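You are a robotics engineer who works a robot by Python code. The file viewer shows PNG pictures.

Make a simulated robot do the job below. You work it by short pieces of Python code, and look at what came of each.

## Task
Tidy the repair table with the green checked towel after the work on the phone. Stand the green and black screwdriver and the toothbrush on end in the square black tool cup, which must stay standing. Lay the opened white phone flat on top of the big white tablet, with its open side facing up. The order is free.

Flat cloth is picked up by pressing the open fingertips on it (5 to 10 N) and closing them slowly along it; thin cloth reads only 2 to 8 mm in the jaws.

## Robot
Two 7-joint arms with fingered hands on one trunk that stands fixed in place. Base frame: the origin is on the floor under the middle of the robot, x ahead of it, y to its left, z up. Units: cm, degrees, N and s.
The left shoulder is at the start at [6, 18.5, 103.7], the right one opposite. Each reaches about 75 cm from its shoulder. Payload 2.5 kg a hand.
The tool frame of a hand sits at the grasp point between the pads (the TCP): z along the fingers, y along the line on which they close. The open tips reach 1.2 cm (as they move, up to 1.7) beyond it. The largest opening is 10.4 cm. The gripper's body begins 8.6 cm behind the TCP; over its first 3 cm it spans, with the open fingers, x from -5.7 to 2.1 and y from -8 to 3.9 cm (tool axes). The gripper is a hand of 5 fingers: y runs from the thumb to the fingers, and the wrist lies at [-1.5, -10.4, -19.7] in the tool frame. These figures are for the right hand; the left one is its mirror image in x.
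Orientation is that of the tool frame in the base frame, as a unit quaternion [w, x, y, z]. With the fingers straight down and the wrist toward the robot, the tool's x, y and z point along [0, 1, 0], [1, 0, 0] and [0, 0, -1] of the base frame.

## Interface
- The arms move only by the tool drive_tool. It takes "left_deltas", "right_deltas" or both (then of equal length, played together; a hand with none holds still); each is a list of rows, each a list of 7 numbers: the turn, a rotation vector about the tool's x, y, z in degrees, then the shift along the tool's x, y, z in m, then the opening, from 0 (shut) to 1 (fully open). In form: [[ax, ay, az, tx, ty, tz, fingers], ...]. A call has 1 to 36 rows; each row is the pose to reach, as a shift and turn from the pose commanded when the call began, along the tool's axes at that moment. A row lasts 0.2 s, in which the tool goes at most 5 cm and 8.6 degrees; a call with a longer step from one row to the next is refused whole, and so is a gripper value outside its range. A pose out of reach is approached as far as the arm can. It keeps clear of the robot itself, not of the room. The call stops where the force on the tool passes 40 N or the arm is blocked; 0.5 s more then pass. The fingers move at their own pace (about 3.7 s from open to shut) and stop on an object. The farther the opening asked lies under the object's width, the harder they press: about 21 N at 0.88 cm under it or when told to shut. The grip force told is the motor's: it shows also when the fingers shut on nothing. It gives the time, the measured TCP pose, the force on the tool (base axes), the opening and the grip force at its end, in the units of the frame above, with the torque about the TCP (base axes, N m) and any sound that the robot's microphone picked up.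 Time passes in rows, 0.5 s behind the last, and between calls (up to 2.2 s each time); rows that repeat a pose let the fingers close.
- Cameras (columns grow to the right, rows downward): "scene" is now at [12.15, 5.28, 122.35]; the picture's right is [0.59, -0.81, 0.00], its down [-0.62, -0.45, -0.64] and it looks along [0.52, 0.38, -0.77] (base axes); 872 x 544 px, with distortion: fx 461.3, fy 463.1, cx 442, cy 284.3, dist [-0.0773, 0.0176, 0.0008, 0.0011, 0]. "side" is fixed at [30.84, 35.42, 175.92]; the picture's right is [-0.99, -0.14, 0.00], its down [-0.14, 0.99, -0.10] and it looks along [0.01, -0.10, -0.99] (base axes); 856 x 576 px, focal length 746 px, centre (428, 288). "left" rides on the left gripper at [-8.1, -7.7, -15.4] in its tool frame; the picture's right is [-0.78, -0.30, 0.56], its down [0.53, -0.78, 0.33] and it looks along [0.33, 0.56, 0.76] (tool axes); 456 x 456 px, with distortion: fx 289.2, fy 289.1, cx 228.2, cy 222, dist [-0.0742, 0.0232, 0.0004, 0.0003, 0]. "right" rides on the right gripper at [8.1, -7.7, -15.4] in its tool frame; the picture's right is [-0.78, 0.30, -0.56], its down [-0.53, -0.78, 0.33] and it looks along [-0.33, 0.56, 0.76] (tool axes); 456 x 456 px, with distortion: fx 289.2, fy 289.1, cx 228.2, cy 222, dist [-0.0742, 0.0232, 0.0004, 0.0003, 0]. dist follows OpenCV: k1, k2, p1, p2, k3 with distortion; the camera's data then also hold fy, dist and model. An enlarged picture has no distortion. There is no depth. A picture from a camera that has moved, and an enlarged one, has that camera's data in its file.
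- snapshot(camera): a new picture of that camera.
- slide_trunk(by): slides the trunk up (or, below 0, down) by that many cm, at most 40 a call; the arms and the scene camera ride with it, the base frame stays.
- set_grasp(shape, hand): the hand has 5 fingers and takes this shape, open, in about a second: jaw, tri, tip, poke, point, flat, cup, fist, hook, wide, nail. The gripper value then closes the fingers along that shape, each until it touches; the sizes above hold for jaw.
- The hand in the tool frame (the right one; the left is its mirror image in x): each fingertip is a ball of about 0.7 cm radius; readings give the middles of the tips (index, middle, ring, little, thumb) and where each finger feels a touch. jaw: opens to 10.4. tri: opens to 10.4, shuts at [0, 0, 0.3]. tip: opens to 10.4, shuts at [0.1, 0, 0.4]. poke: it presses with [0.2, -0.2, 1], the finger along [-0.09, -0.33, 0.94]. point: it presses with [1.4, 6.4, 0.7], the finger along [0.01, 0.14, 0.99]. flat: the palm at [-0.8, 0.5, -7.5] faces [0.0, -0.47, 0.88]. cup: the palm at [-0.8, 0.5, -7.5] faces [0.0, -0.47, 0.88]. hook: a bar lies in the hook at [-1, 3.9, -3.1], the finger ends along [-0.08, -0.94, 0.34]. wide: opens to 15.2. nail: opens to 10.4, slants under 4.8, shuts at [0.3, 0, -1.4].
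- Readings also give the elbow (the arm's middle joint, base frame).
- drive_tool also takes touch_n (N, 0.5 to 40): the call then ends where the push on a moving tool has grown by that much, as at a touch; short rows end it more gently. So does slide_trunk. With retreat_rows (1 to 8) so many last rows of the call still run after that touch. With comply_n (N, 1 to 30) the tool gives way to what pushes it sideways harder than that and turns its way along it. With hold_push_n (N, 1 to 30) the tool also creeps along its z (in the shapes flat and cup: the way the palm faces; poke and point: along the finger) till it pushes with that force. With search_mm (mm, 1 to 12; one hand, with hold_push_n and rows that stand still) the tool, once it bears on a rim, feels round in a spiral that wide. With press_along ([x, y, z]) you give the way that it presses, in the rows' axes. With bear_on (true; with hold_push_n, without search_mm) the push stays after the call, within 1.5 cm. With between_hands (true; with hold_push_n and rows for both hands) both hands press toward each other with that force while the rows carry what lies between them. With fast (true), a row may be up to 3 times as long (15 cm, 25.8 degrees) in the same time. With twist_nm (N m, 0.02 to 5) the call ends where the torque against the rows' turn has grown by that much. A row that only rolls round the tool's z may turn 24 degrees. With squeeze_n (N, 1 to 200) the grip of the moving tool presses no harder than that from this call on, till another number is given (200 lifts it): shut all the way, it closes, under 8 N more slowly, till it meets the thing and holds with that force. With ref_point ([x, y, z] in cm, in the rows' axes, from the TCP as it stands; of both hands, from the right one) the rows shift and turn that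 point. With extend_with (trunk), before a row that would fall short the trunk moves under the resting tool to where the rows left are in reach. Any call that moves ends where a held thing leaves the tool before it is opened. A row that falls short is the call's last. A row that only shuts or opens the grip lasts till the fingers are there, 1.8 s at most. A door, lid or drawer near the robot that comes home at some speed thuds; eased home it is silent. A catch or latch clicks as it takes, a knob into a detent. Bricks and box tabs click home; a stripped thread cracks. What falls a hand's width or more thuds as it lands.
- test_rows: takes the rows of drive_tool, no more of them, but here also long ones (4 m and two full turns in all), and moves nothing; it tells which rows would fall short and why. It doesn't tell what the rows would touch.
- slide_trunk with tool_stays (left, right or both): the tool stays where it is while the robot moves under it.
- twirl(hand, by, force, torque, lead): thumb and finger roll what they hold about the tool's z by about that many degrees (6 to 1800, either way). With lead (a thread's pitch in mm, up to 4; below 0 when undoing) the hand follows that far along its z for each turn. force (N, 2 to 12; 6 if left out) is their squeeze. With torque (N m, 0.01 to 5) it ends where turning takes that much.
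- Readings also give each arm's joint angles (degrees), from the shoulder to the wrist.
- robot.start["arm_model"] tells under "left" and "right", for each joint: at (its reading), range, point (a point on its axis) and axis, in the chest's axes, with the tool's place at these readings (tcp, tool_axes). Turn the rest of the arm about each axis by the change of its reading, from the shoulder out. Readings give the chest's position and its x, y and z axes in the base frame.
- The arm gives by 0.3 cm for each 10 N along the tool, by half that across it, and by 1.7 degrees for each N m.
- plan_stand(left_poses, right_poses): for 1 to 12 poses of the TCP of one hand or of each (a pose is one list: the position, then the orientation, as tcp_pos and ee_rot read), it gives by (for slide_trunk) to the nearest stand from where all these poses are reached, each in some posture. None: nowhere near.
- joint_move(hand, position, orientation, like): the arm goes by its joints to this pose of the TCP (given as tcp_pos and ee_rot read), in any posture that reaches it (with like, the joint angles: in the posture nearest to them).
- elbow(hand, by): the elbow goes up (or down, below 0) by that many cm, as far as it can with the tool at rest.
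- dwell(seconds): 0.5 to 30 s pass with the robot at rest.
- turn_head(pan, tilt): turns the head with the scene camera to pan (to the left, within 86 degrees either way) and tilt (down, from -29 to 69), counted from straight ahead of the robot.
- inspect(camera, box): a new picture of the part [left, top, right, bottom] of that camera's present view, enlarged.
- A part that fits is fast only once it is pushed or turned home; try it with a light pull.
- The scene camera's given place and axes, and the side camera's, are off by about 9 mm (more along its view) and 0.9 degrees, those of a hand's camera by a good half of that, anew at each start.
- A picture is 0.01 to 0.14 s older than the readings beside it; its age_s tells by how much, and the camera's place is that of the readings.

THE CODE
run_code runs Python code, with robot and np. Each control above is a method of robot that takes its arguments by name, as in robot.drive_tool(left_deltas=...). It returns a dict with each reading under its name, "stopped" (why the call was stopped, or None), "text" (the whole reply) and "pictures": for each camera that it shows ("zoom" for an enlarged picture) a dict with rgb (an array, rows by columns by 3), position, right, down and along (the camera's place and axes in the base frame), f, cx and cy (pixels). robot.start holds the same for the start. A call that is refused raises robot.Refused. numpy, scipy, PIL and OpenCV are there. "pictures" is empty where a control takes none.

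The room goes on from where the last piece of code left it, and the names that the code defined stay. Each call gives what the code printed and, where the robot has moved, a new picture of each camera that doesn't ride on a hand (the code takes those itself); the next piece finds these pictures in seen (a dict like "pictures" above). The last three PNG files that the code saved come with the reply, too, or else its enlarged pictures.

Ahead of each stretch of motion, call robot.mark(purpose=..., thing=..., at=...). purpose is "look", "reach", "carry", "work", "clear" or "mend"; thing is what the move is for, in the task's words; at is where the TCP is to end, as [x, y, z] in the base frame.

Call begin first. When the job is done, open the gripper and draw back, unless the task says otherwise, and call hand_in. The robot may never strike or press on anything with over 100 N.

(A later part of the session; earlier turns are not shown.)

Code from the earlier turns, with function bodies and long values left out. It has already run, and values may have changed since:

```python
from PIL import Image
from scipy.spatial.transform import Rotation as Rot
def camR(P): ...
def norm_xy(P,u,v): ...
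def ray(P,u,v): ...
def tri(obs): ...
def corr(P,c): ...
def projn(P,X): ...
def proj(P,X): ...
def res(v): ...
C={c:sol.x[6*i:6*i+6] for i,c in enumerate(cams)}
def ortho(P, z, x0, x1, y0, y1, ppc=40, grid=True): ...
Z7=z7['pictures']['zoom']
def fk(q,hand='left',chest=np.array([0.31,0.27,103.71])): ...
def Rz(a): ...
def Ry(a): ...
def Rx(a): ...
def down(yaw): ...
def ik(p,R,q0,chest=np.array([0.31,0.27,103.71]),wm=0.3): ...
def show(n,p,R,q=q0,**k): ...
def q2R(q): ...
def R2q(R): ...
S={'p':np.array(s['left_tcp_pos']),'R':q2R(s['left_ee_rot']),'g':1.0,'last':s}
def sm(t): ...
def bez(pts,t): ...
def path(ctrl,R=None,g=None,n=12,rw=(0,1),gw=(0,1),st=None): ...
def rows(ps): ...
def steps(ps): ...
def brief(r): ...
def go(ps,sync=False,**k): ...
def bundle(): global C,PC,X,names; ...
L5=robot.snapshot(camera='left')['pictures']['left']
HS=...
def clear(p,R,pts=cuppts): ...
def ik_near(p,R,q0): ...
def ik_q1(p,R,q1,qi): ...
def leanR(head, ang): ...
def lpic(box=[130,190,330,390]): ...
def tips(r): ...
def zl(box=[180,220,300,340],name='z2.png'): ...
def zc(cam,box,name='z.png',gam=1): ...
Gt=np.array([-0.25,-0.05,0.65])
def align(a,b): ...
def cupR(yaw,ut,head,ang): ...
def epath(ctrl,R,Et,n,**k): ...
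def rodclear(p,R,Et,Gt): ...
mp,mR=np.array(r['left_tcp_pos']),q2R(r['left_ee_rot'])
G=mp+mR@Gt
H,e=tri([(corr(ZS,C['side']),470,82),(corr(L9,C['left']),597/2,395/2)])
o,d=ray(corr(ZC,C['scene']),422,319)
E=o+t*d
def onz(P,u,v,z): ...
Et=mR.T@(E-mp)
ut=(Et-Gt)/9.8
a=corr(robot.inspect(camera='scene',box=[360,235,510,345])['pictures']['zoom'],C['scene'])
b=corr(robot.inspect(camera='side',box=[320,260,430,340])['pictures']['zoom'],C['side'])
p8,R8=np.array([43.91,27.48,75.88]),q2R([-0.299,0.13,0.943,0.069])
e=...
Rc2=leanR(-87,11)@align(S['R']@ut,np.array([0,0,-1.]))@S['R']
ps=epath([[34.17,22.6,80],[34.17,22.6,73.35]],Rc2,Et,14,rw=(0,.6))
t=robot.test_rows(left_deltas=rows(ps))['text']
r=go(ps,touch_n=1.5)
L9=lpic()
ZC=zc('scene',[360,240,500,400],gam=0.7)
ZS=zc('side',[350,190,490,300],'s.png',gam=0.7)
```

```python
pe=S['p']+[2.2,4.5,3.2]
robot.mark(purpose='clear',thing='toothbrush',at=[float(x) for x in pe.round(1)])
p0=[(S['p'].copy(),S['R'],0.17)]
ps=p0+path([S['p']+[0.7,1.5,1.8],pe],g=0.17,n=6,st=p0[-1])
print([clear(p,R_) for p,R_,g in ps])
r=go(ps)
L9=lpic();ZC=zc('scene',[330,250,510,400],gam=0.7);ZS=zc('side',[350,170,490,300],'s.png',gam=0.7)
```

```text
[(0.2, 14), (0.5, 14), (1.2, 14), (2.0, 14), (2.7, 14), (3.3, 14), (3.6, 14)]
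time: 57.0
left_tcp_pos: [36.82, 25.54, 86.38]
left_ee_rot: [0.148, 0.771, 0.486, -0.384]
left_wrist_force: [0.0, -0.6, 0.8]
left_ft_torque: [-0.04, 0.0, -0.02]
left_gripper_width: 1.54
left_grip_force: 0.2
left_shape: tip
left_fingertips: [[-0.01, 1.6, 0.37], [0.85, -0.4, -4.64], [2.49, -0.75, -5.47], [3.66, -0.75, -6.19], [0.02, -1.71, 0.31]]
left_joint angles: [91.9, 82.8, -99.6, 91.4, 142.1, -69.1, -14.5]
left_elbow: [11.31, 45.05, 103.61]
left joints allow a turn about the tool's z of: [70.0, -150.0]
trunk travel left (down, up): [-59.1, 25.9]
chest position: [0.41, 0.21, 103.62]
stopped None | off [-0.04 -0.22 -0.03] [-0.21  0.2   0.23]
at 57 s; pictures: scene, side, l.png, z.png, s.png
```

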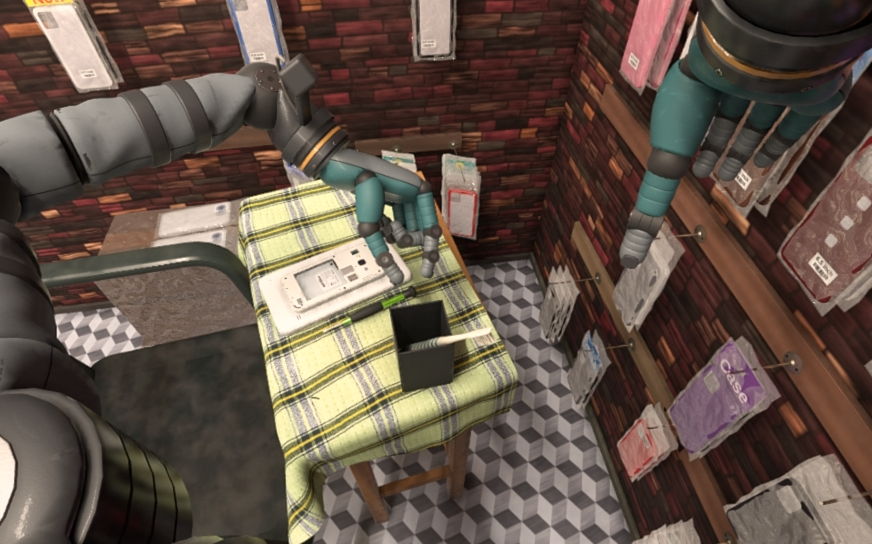

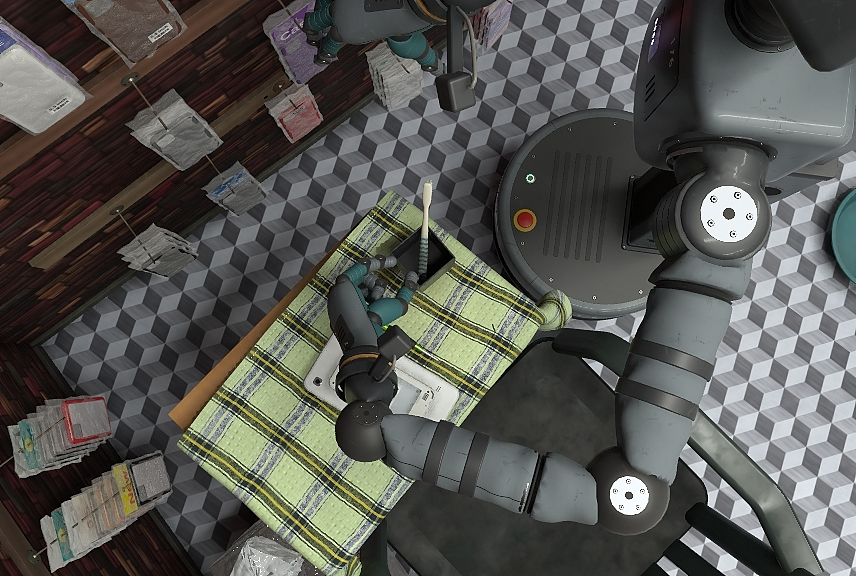

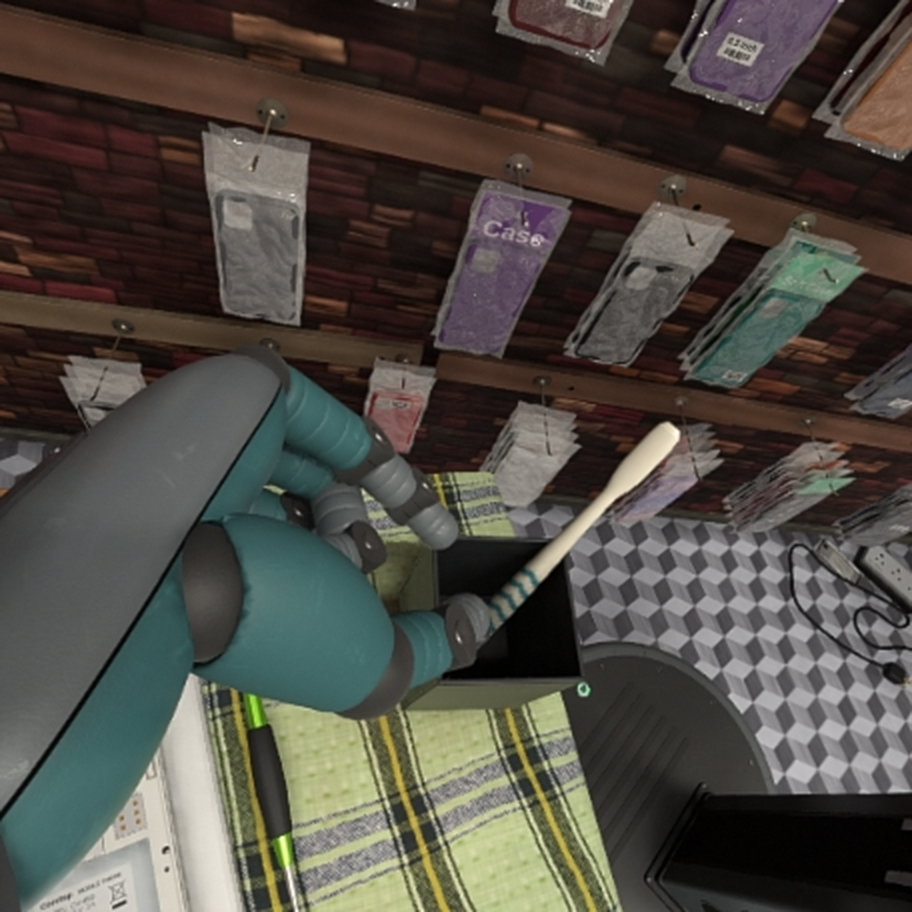

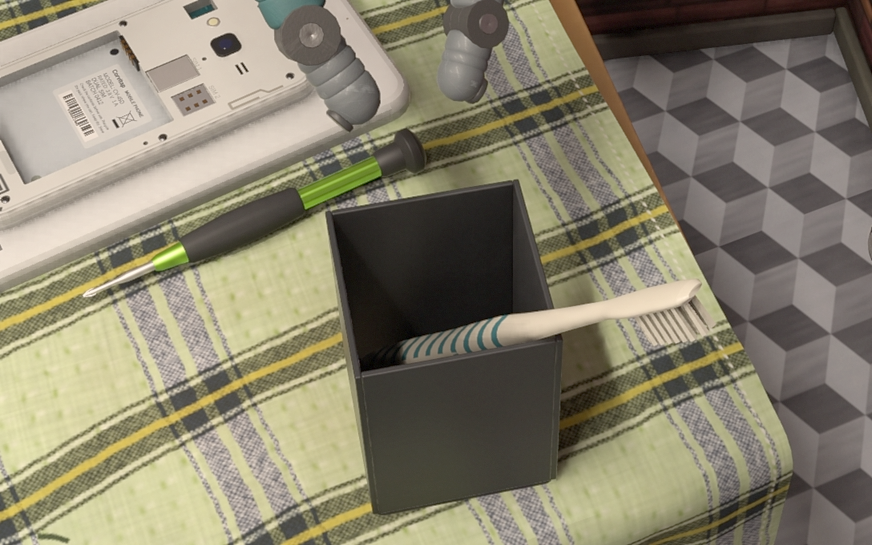

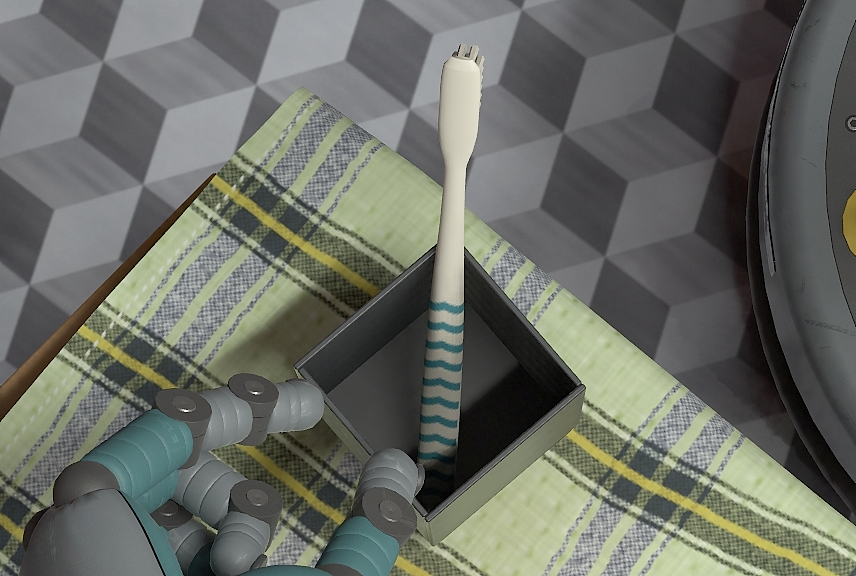

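```python
mp,mR=np.array(r['left_tcp_pos']),q2R(r['left_ee_rot'])
a,b=corr(ZC,C['scene']),corr(ZS,C['side'])
H,e=tri([(a,698,286),(b,461,63)]);M,e2=tri([(a,501,330),(b,447,307)]);u=(H-M)/np.linalg.norm(H-M)
print('tb',H,M,np.degrees(np.arccos(u[2])),H-18*u)
tbpts=np.linspace(H,H-18*u,25)
for n,ua,ub in (('tIP',(309,33),(390,509)),('iDIP',(486,23),(253,393))):
    P,e=tri([(a,*ua),(b,*ub)]);print(n,mR.T@(P-mp),np.round(e,2))
a,b=corr(seen['scene'],C['scene']),corr(seen['side'],C['side'])
for n,ua,ub in (('tMCP',(367,227),(399,307)),('wr',(262,100),(360,432))):
    P,e=tri([(a,*ua),(b,*ub)]);print(n,mR.T@(P-mp),np.round(e,2))
Image.fromarray(np.vstack([ortho(corr(Z7,C['side']),73.85,29,46,27,37,60),ortho(corr(ZC,C['scene']),73.85,29,46,27,37,60)])).save('o1.png')
Image.fromarray(np.vstack([ortho(corr(L5,C['left']),73.85,29,46,27,37,60),ortho(corr(L9,C['left']),73.85,29,46,27,37,60)])).save('o2.png')
```

```text
tb [34.62 14.77 87.52] [34.25 20.45 80.73] 39.992206181720974 [33.86 26.31 73.73]
tIP [-1.11 -2.98 -1.63] [0.05 0.05]
iDIP [-0.82  2.2  -0.87] [0.01 0.01]
tMCP [-0.48 -3.83 -5.09] [0.06 0.06]
wr [  2.27 -10.46 -19.66] [0.33 0.33]
at 57 s; pictures: o1.png, o2.png
```

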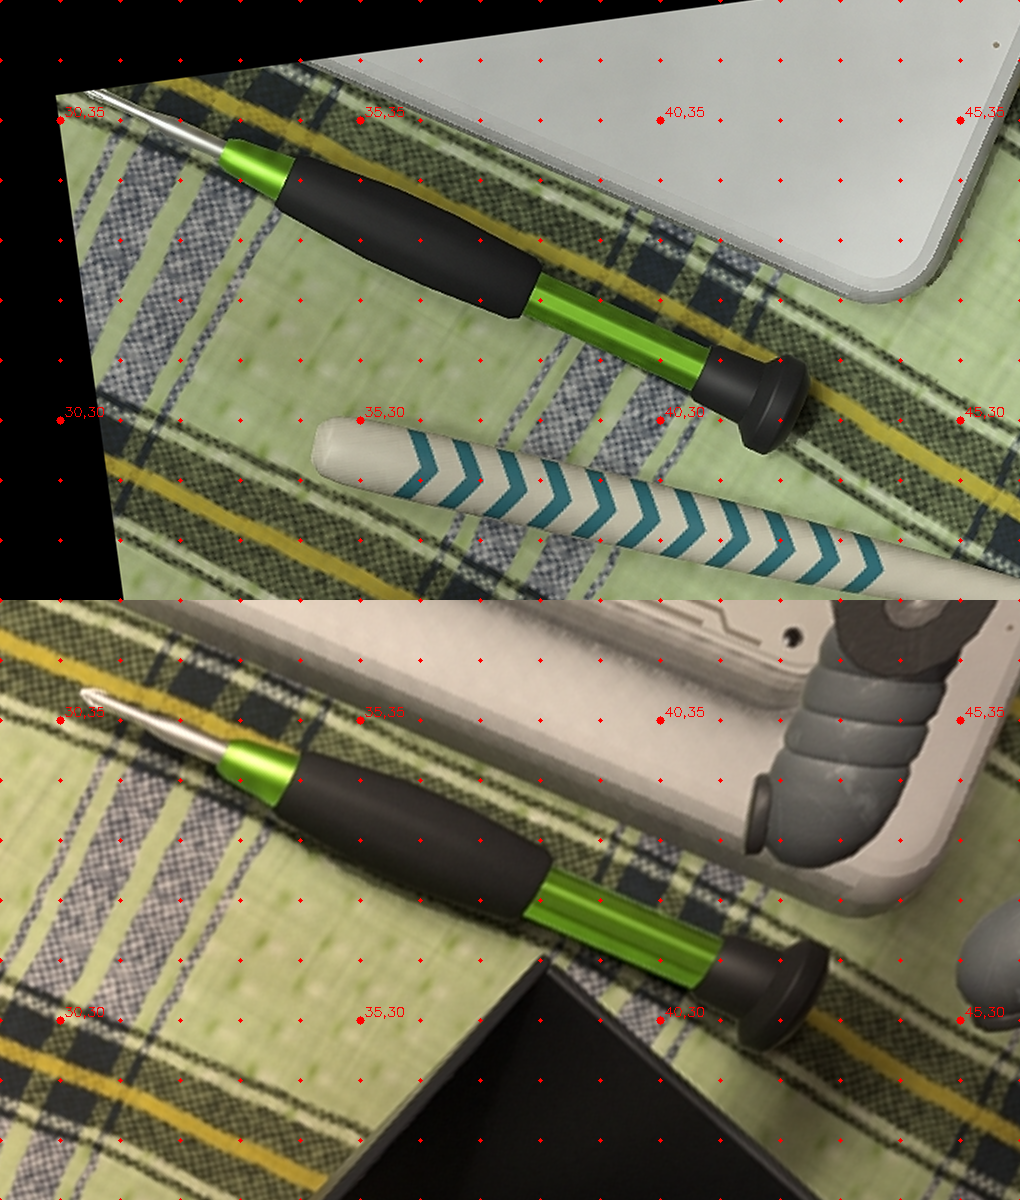

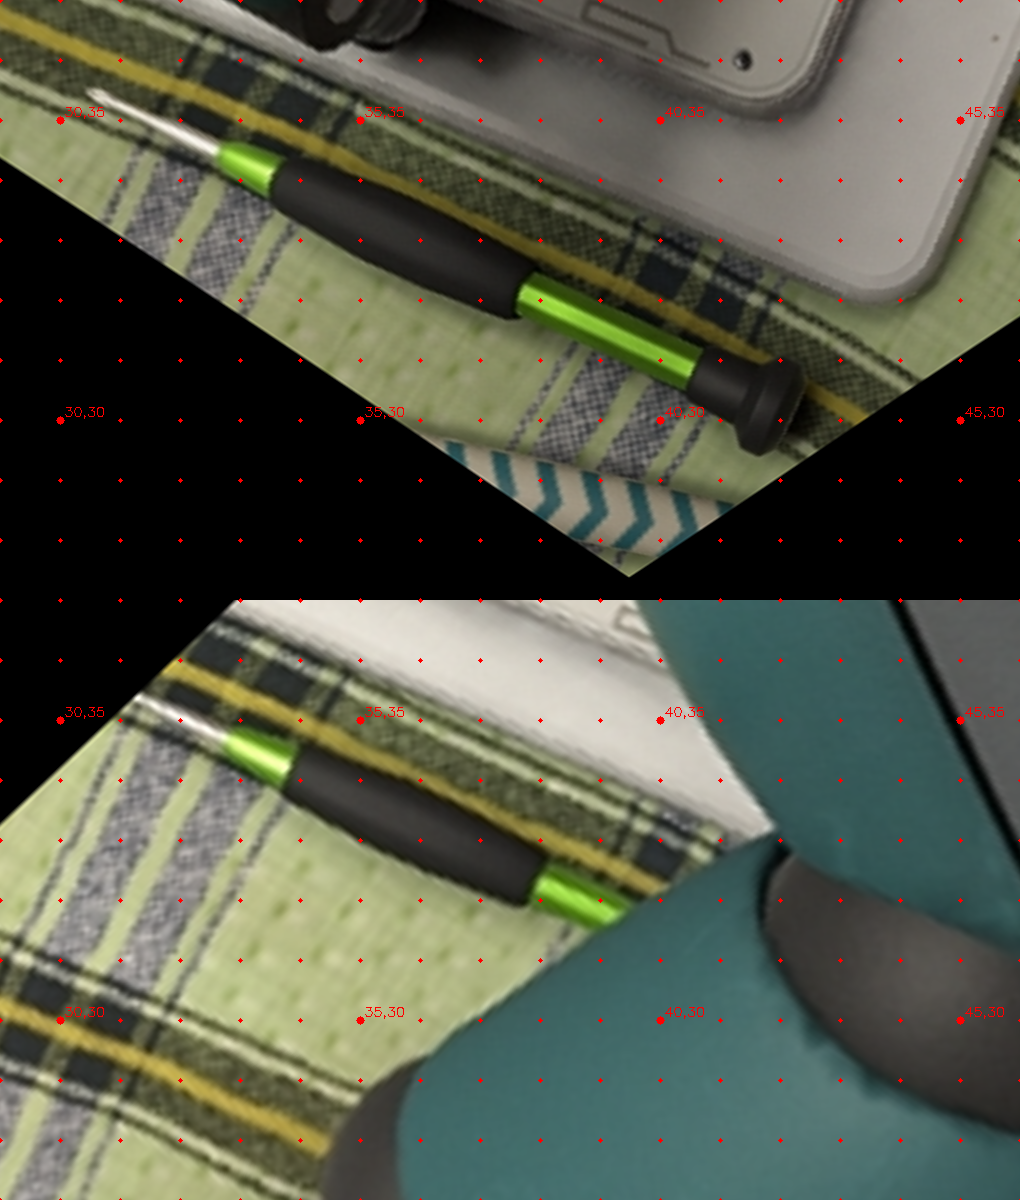

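```python
dsd=np.array([np.cos(np.radians(-24.4)),np.sin(np.radians(-24.4)),0]);nsd=np.array([-dsd[1],dsd[0],0])
Rs=Rot.from_rotvec(np.radians(2)*dsd).as_matrix()@down(65.6)@Ry(34)
Gs=np.array([39.55,31.35,73.88])
pgs=Gs-0.28*nsd-0.33*Rs[:,2]
HS[11]=[-0.2,-3,-1.7,1.1];HS[12]=[-.4,-3.9,-5.1,1.4]
ps=path([[39.5,29.5,86.5],pgs+[0.8,0.6,8],pgs+[0.05,0,2.0]],Rs,0.125,n=25,rw=(0,.97),gw=(0.4,.41))
print(pgs,steps(ps))
for p,R_,g in ps[::2]+[(pgs,Rs,0)]: print(p,clear(p,R_),clear(p,R_,tbpts))
print(robot.test_rows(left_deltas=rows(ps+[(pgs,Rs,0.125)]))['text'])
```

```text
[39.6  31.01 74.15] (np.float64(0.8075491559593166), np.float64(7.1185857876339815))
[36.9  25.81 86.41] (3.6, 14) (7.0, 14)
[37.17 26.2  86.4 ] (3.7, 14) (7.4, 14)
[37.63 26.87 86.29] (4.0, 14) (8.1, 14)
[38.19 27.72 85.99] (4.4, 10) (8.8, 10)
[38.75 28.62 85.4 ] (4.5, 10) (9.1, 10)
[39.24 29.47 84.47] (4.5, 10) (9.2, 10)
[39.6  30.17 83.23] (4.4, 10) (8.9, 10)
[39.82 30.68 81.75] (3.9, 11) (8.4, 10)
[39.9  30.99 80.17] (3.4, 11) (7.5, 11)
[39.87 31.1  78.65] (3.1, 12) (6.6, 11)
[39.78 31.1  77.36] (2.7, 12) (5.9, 11)
[39.69 31.04 76.48] (2.7, 2) (5.5, 11)
[39.65 31.01 76.15] (2.4, 2) (5.4, 11)
[39.6  31.01 74.15] (1.3, 2) (4.8, 11)
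every row is in reach
left fingertips at the last pose, as now bent (base frame): [[40.0, 32.5, 73.8], [41.1, 29.6, 78.5], [40.1, 29.7, 80.0], [39.6, 29.7, 81.2], [38.7, 29.4, 73.8]]
at 57 s; pictures: scene, side
```

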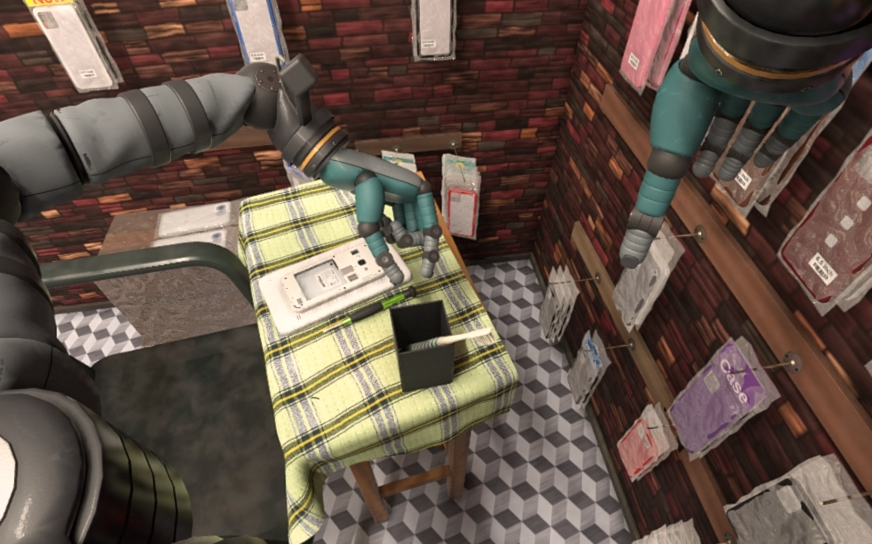

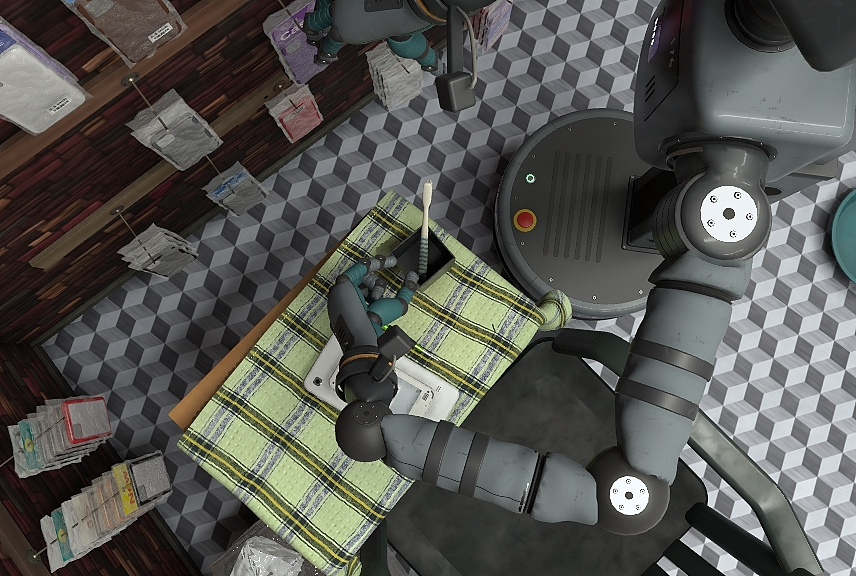

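```python
Rs=Rot.from_rotvec(np.radians(1.5)*dsd).as_matrix()@down(65.6)@Ry(36)
pgs=Gs-0.28*nsd-0.33*Rs[:,2]
ps=path([[39.5,29.5,86.5],pgs+[0.8,0.6,8],pgs+[0.05,0,1.6]],Rs,0.125,n=25,rw=(0,.96),gw=(0.4,.41))
t=robot.test_rows(left_deltas=rows(ps+[(pgs,Rs,0.125)]))['text'];print(steps(ps),clear(pgs,Rs),t);assert t.startswith('every')
robot.mark(purpose='reach',thing='green and black screwdriver',at=[float(x) for x in pgs.round(1)])
r=go(ps);T=tips(r);print(T,(T[[0,4]]-Gs)@nsd)
ZL=zl();ZC=zc('scene',[350,250,470,340]);L10=lpic()
for Z,c,k in ((ZL,'left',2),(ZC,'scene',1)): print([proj(corr(Z,C[c]),P)*k for P in (Gs,T[0],T[4])])
```

```text
(np.float64(0.8382801923714427), np.float64(7.2284263297161155)) (1.5, 2) every row is in reach
left fingertips at the last pose, as now bent (base frame): [[40.0, 32.5, 73.8], [41.2, 29.6, 78.4], [40.3, 29.6, 80.0], [39.8, 29.7, 81.2], [38.7, 29.4, 73.8]]
time: 62.5
left_tcp_pos: [39.67, 30.98, 75.68]
left_ee_rot: [-0.297, 0.198, 0.931, 0.076]
left_wrist_force: [-1.0, 0.3, 0.7]
left_ft_torque: [-0.01, 0.02, 0.02]
left_gripper_width: 1.11
left_grip_force: 0.1
left_shape: tip
left_fingertips: [[0.01, 1.25, 0.4], [0.85, -0.4, -4.64], [2.49, -0.75, -5.47], [3.66, -0.75, -6.19], [0.0, -1.45, 0.27]]
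left_joint angles: [93.3, 36.9, -119.0, 90.5, 72.1, -109.6, 107.5]
left_elbow: [28.55, 33.35, 104.34]
left joints allow a turn about the tool's z of: [170.0, -50.0]
trunk travel left (down, up): [-59.1, 25.9]
chest position: [0.44, 0.16, 103.67]
stopped None | off [ 0.01 -0.03 -0.07] [ 0.07 -0.32  0.12]
[[39.97 32.22 75.39]
 [41.3  29.69 79.93]
 [40.36 29.69 81.56]
 [39.87 29.88 82.82]
 [38.93 29.73 75.43]] [ 0.97 -1.73]
[array([474.7 , 418.02]), array([294.26, 338.74]), array([376.7 , 613.15])]
[array([342.36, 303.53]), array([318.51, 229.21]), array([377.45, 313.71])]
at 62 s; pictures: scene, side, z2.png, z.png, l.png
```

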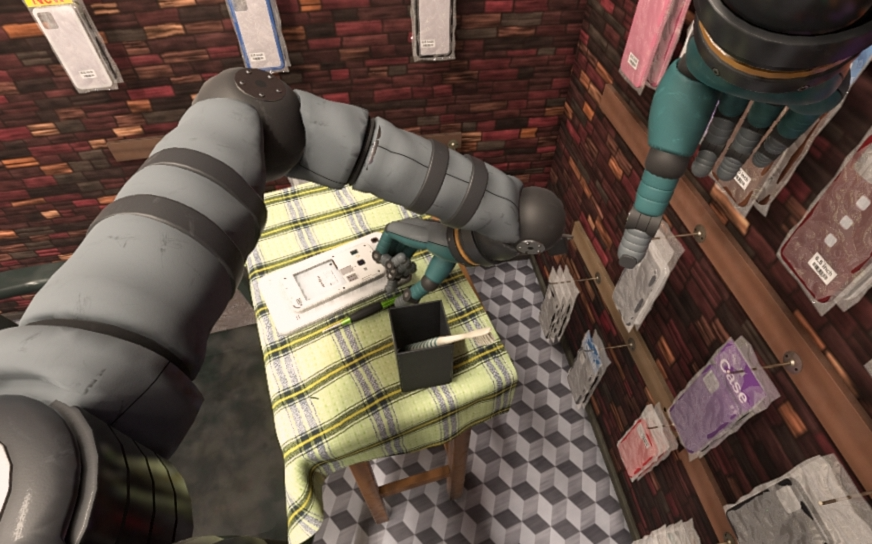

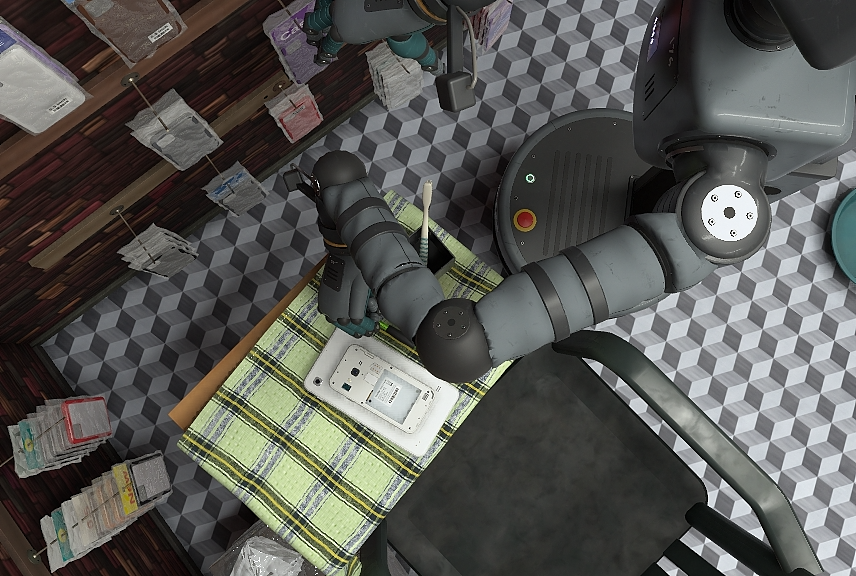

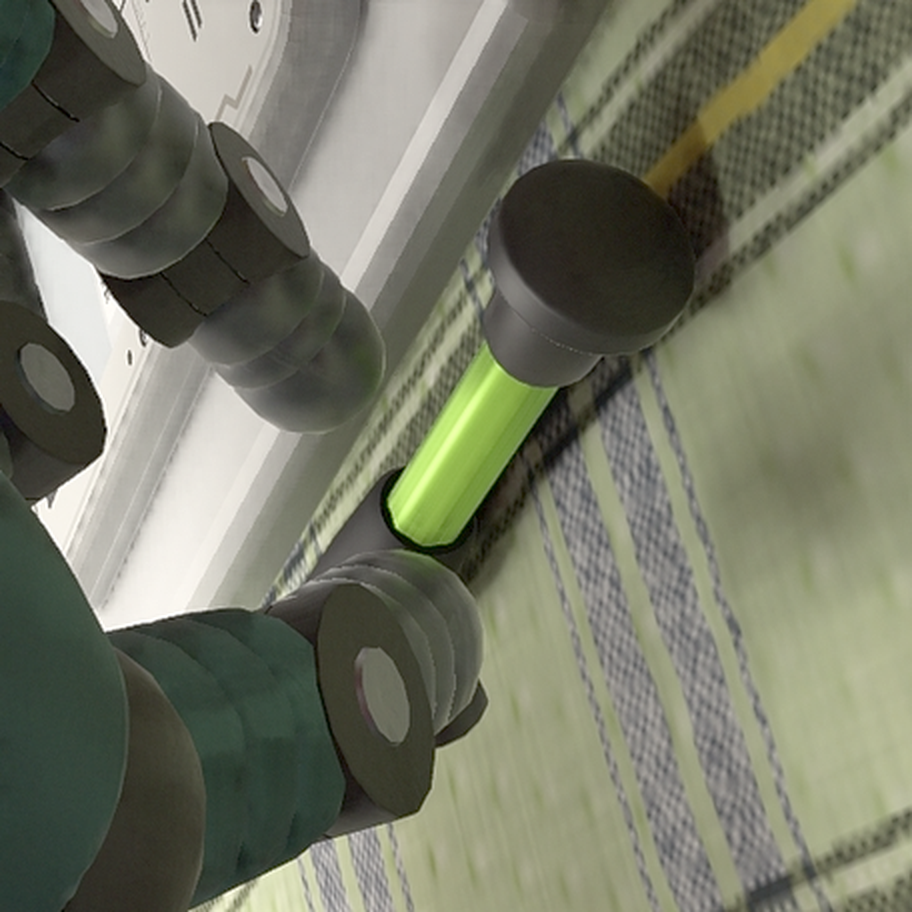

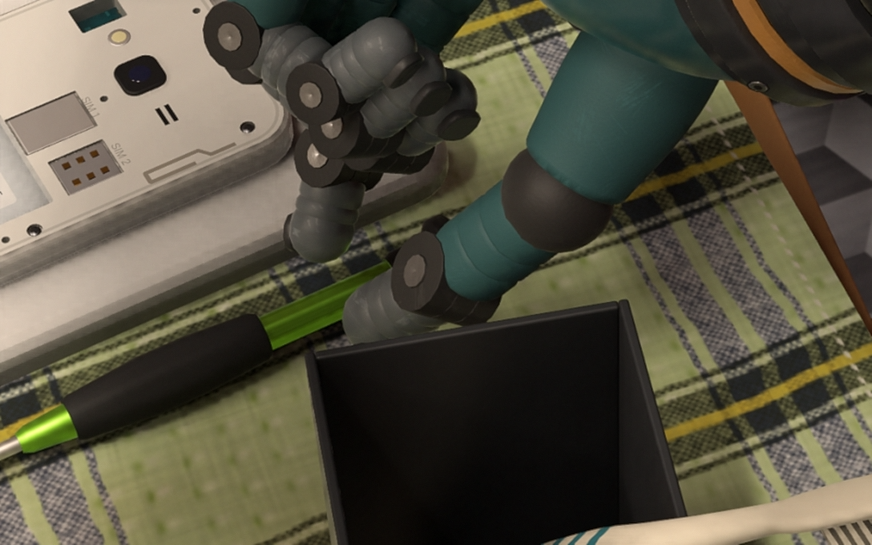

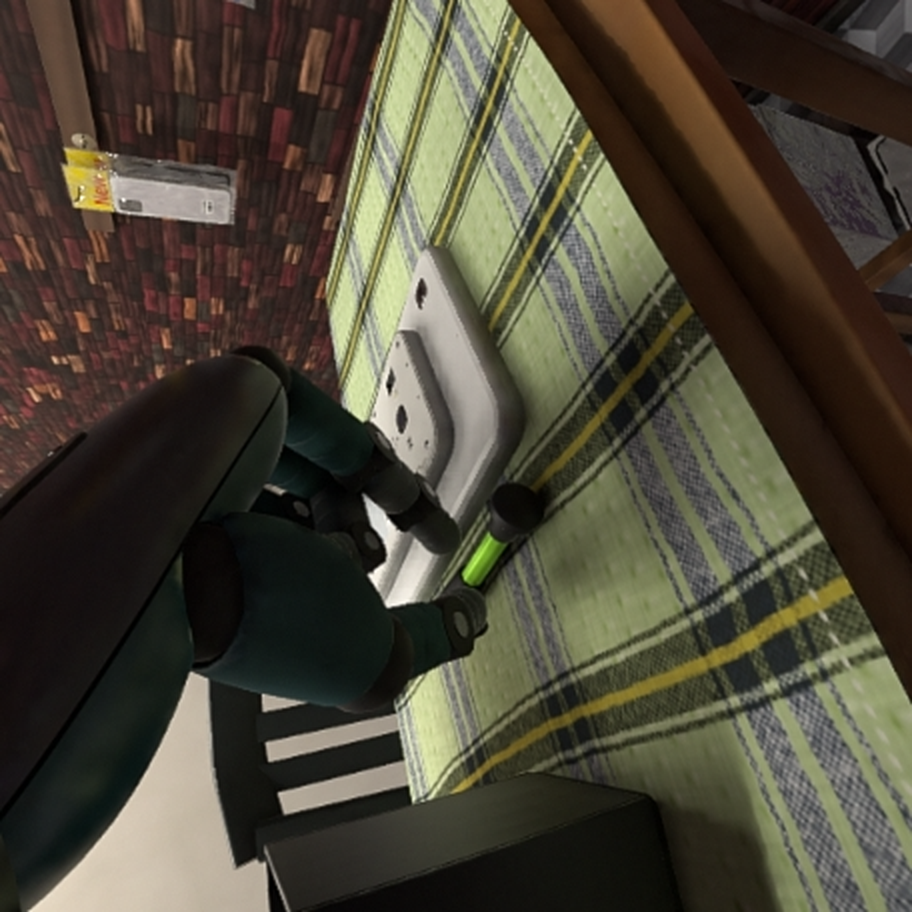

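```python
ps=[(np.r_[pgs[:2]+0.04*nsd[:2],z],Rs,0.125) for z in [75.4,75.1,74.85,74.65,74.5,74.35,74.25,74.15,74.05]]
r=go(ps,touch_n=3);T=tips(r);print(T,(T[[0,4]]-Gs)@nsd)
ZL=zl();ZC=zc('scene',[350,250,470,340])
```

```text
time: 64.9
left_tcp_pos: [39.74, 31.0, 74.25]
left_ee_rot: [-0.297, 0.198, 0.931, 0.076]
left_wrist_force: [-0.3, 0.6, 0.3]
left_ft_torque: [0.02, 0.01, -0.01]
left_gripper_width: 1.11
left_grip_force: 0.0
left_shape: tip
left_fingertips: [[0.03, 1.37, 0.48], [0.85, -0.4, -4.64], [2.49, -0.75, -5.47], [3.66, -0.75, -6.19], [0.02, -1.31, 0.38]]
left_touch: [-, -, -, -, [-0.31, -1.81, 1.24]]
left_joint angles: [91.2, 36.3, -119.2, 89.0, 71.1, -108.2, 107.9]
left_elbow: [28.91, 32.95, 102.97]
left joints allow a turn about the tool's z of: [170.0, -50.0]
trunk travel left (down, up): [-59.2, 25.8]
chest position: [0.44, 0.16, 103.67]
stopped in row 9 (left hand): the force on the tool changed by as much as was asked; the commanded pose now lies on the row's line, as far along as the tool got
stopped stopped in row 9 (left hand): the force on the tool changed by as much as was asked; the commanded pose now lies on the row's line, as far along as the tool got | off [ 0.12 -0.04  0.2 ] [ 0.07 -0.32  0.12]
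[[40.03 32.38 73.91]
 [41.37 29.71 78.5 ]
 [40.43 29.71 80.13]
 [39.94 29.9  81.39]
 [38.98 29.91 73.92]] [ 1.14 -1.54]
at 65 s; pictures: scene, side, z2.png, z.png
```

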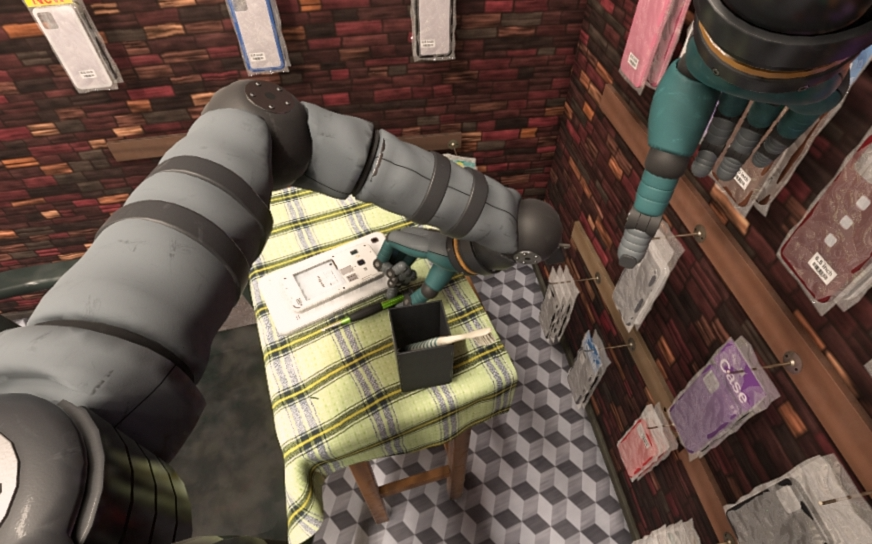

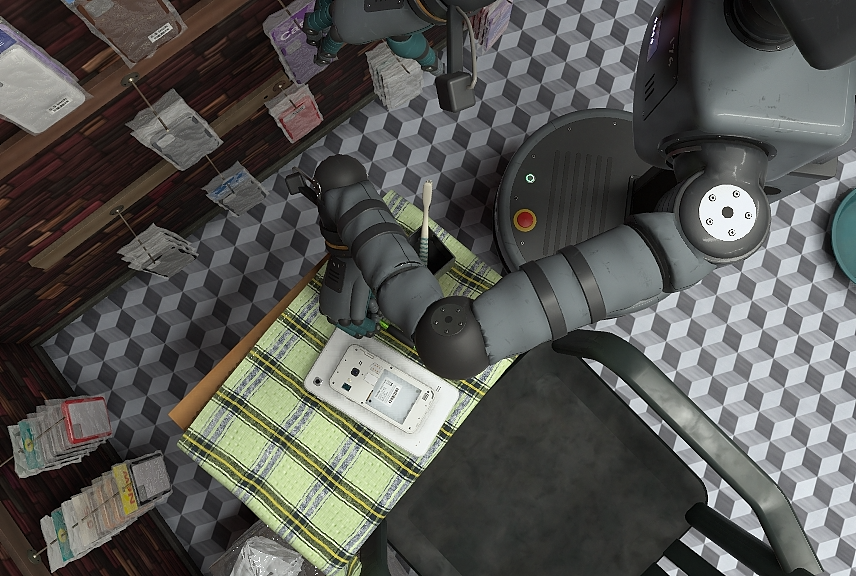

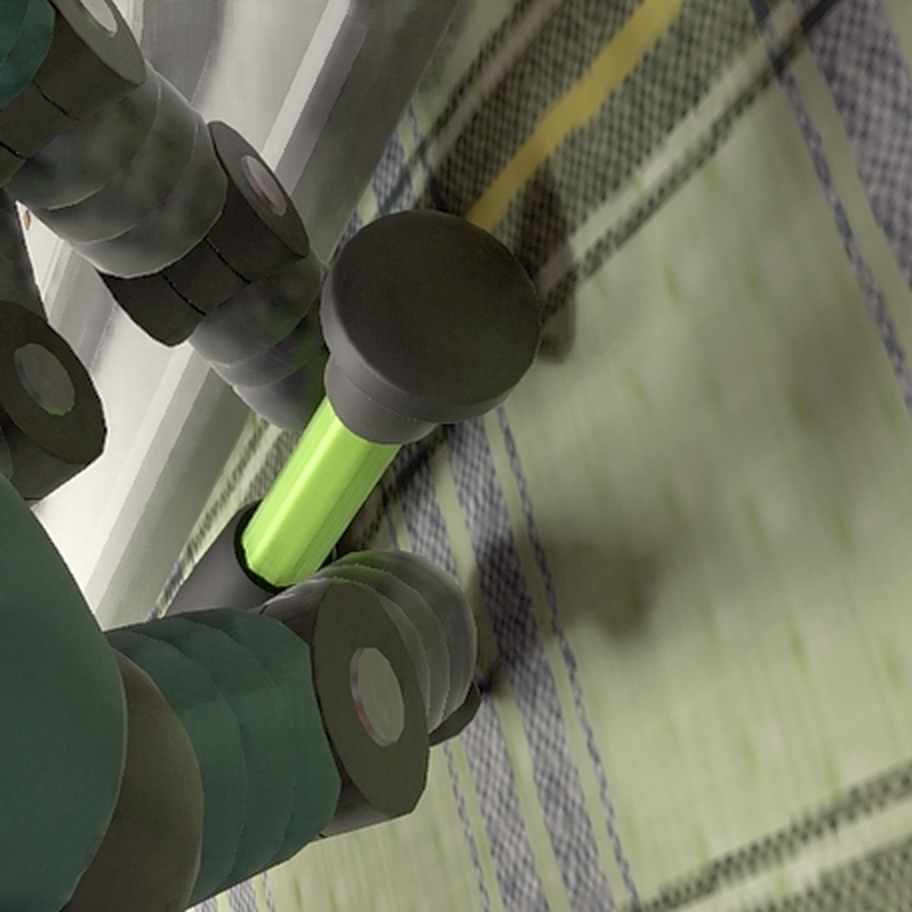

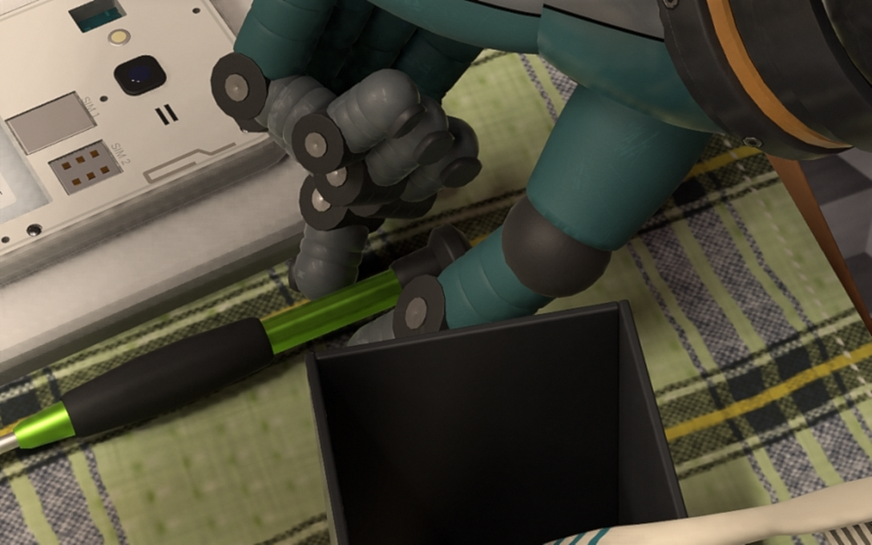

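```python
p=S['p'].copy()
r=go([(p-[0,0,dz],Rs,0.0) for dz in (0.06,0.12,0.12,0.12,0.12,0.12,0.12)],squeeze_n=7.5);T=tips(r);print(T,(T[[0,4]]-Gs)@nsd)
zl(name='z1.png')
ft=np.array(r['left_fingertips'])
if r['left_grip_force']>3 and ft[0,1]-ft[4,1]>1.6:
    robot.mark(purpose='carry',thing='green and black screwdriver',at=[35.8,23.0,83.5])
    r=go(path([S['p']+[0.05,0,2.2]],n=6));print(tips(r))
ZL=zl();ZC=zc('scene',[300,250,450,350])
```

```text
time: 67.2
left_tcp_pos: [39.69, 31.01, 74.21]
left_ee_rot: [-0.296, 0.196, 0.932, 0.076]
left_wrist_force: [0.1, -1.2, 5.0]
left_mean force: [0.47, -0.61, 4.35]
left_ft_torque: [0.02, 0.03, 0.01]
left_gripper_width: 0.0
left_grip_force: 7.5
left_shape: tip
left_fingertips: [[-0.09, 0.47, 0.37], [0.92, -0.22, -5.9], [2.44, -0.5, -6.44], [3.7, -0.58, -6.97], [0.12, -1.09, 0.41]]
left_touch: [[-0.1, 0.13, 0.43], -, -, -, [0.11, -0.68, 0.55]]
left_joint angles: [91.1, 36.4, -119.2, 89.0, 71.0, -108.1, 107.9]
left_elbow: [29.05, 32.9, 103.27]
left joints allow a turn about the tool's z of: [170.0, -50.0]
trunk travel left (down, up): [-59.2, 25.8]
chest position: [0.42, 0.12, 103.67]
stopped None | off [-0.05  0.01  0.08] [ 0.13 -0.44 -0.12]
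[[39.76 31.5  73.87]
 [41.99 29.58 79.54]
 [41.02 29.68 80.85]
 [40.32 29.87 82.01]
 [38.94 30.16 73.92]] [ 0.23 -1.34]
at 67 s; pictures: scene, side, z1.png, z2.png, z.png
```

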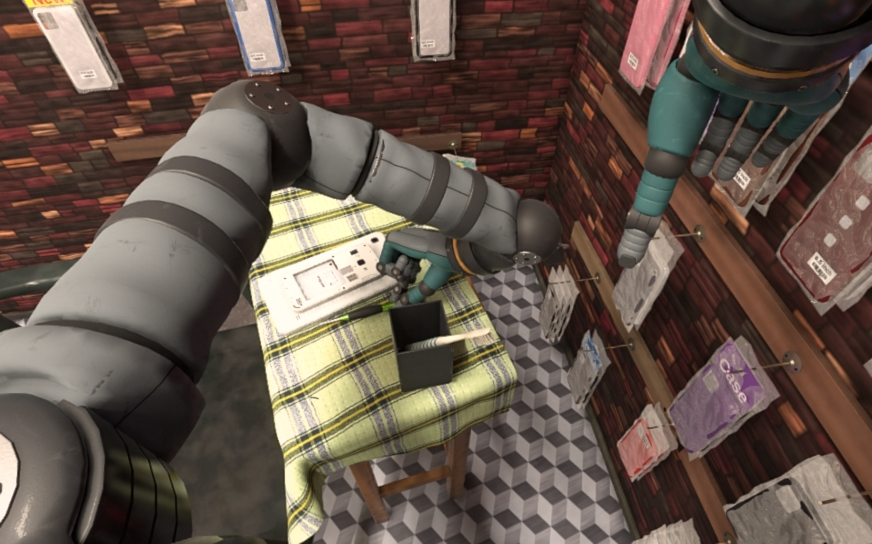

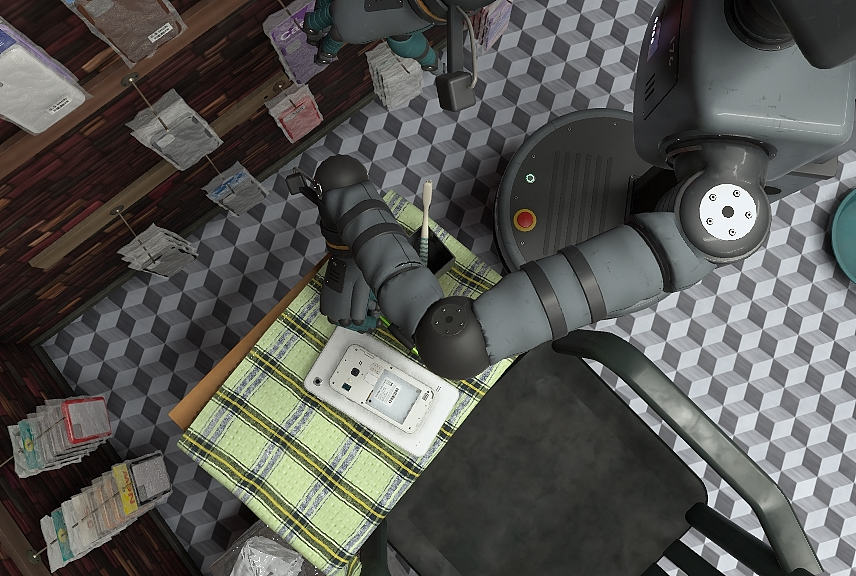

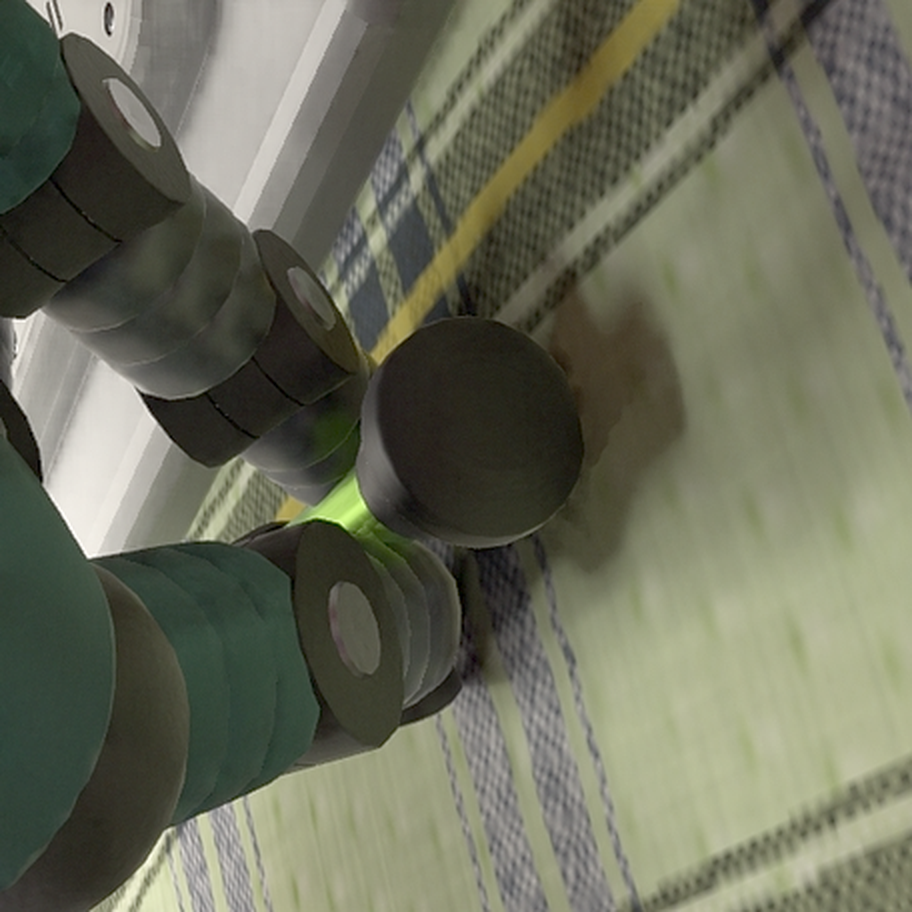

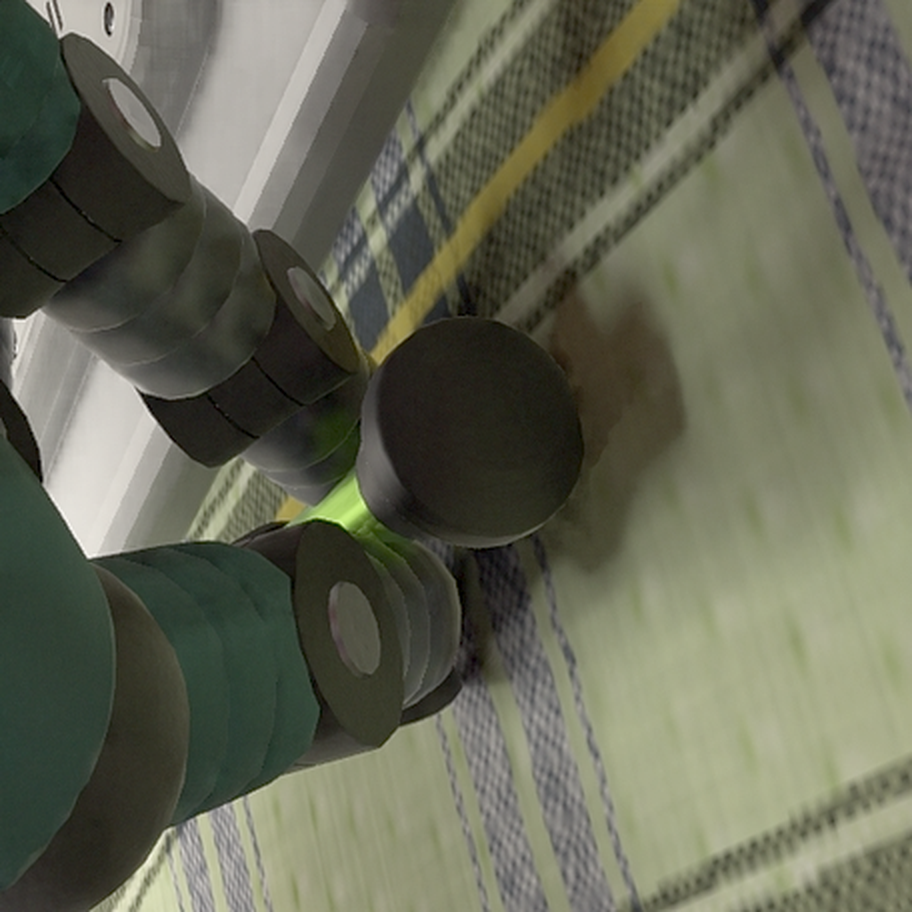

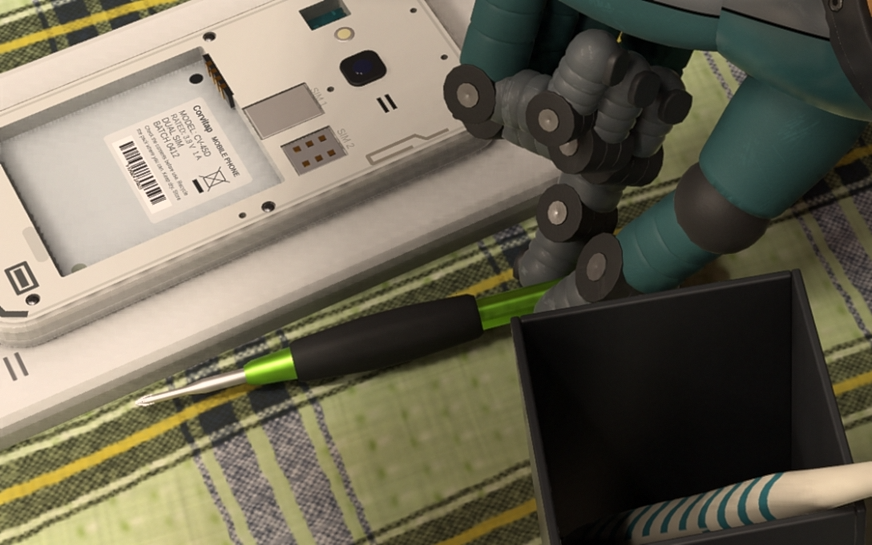

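```python
robot.mark(purpose='carry',thing='green and black screwdriver',at=[35.8,23.0,83.5])
r=go(path([S['p']+[0.05,0,2.6]],n=6));print(tips(r))
ZL=zl();ZC=zc('scene',[300,250,450,350]);L11=lpic()
```

```text
time: 68.9
left_tcp_pos: [39.57, 31.0, 76.79]
left_ee_rot: [-0.301, 0.197, 0.93, 0.079]
left_wrist_force: [-0.1, 0.8, 0.3]
left_ft_torque: [-0.01, -0.02, 0.01]
left_gripper_width: 0.0
left_grip_force: 3.5
left_shape: tip
left_fingertips: [[-0.24, 0.42, 0.42], [0.83, -0.31, -5.53], [2.44, -0.44, -6.32], [3.61, -0.72, -6.84], [0.14, -1.39, 0.5]]
left_touch: [[-0.13, -0.12, 0.37], -, -, -, [0.01, -0.8, 0.37]]
left_joint angles: [96.6, 36.4, -122.1, 91.1, 74.7, -108.8, 107.4]
left_elbow: [28.74, 33.12, 105.25]
left joints allow a turn about the tool's z of: [170.0, -50.0]
trunk travel left (down, up): [-59.2, 25.8]
chest position: [0.44, 0.17, 103.71]
stopped None | off [-0.22  0.    0.06] [-0.13  0.22 -0.03]
[[39.7  31.42 76.32]
 [41.75 29.51 81.73]
 [40.92 29.7  83.32]
 [40.21 29.68 84.42]
 [38.63 29.91 76.43]]
at 69 s; pictures: scene, side, z2.png, z.png, l.png
```

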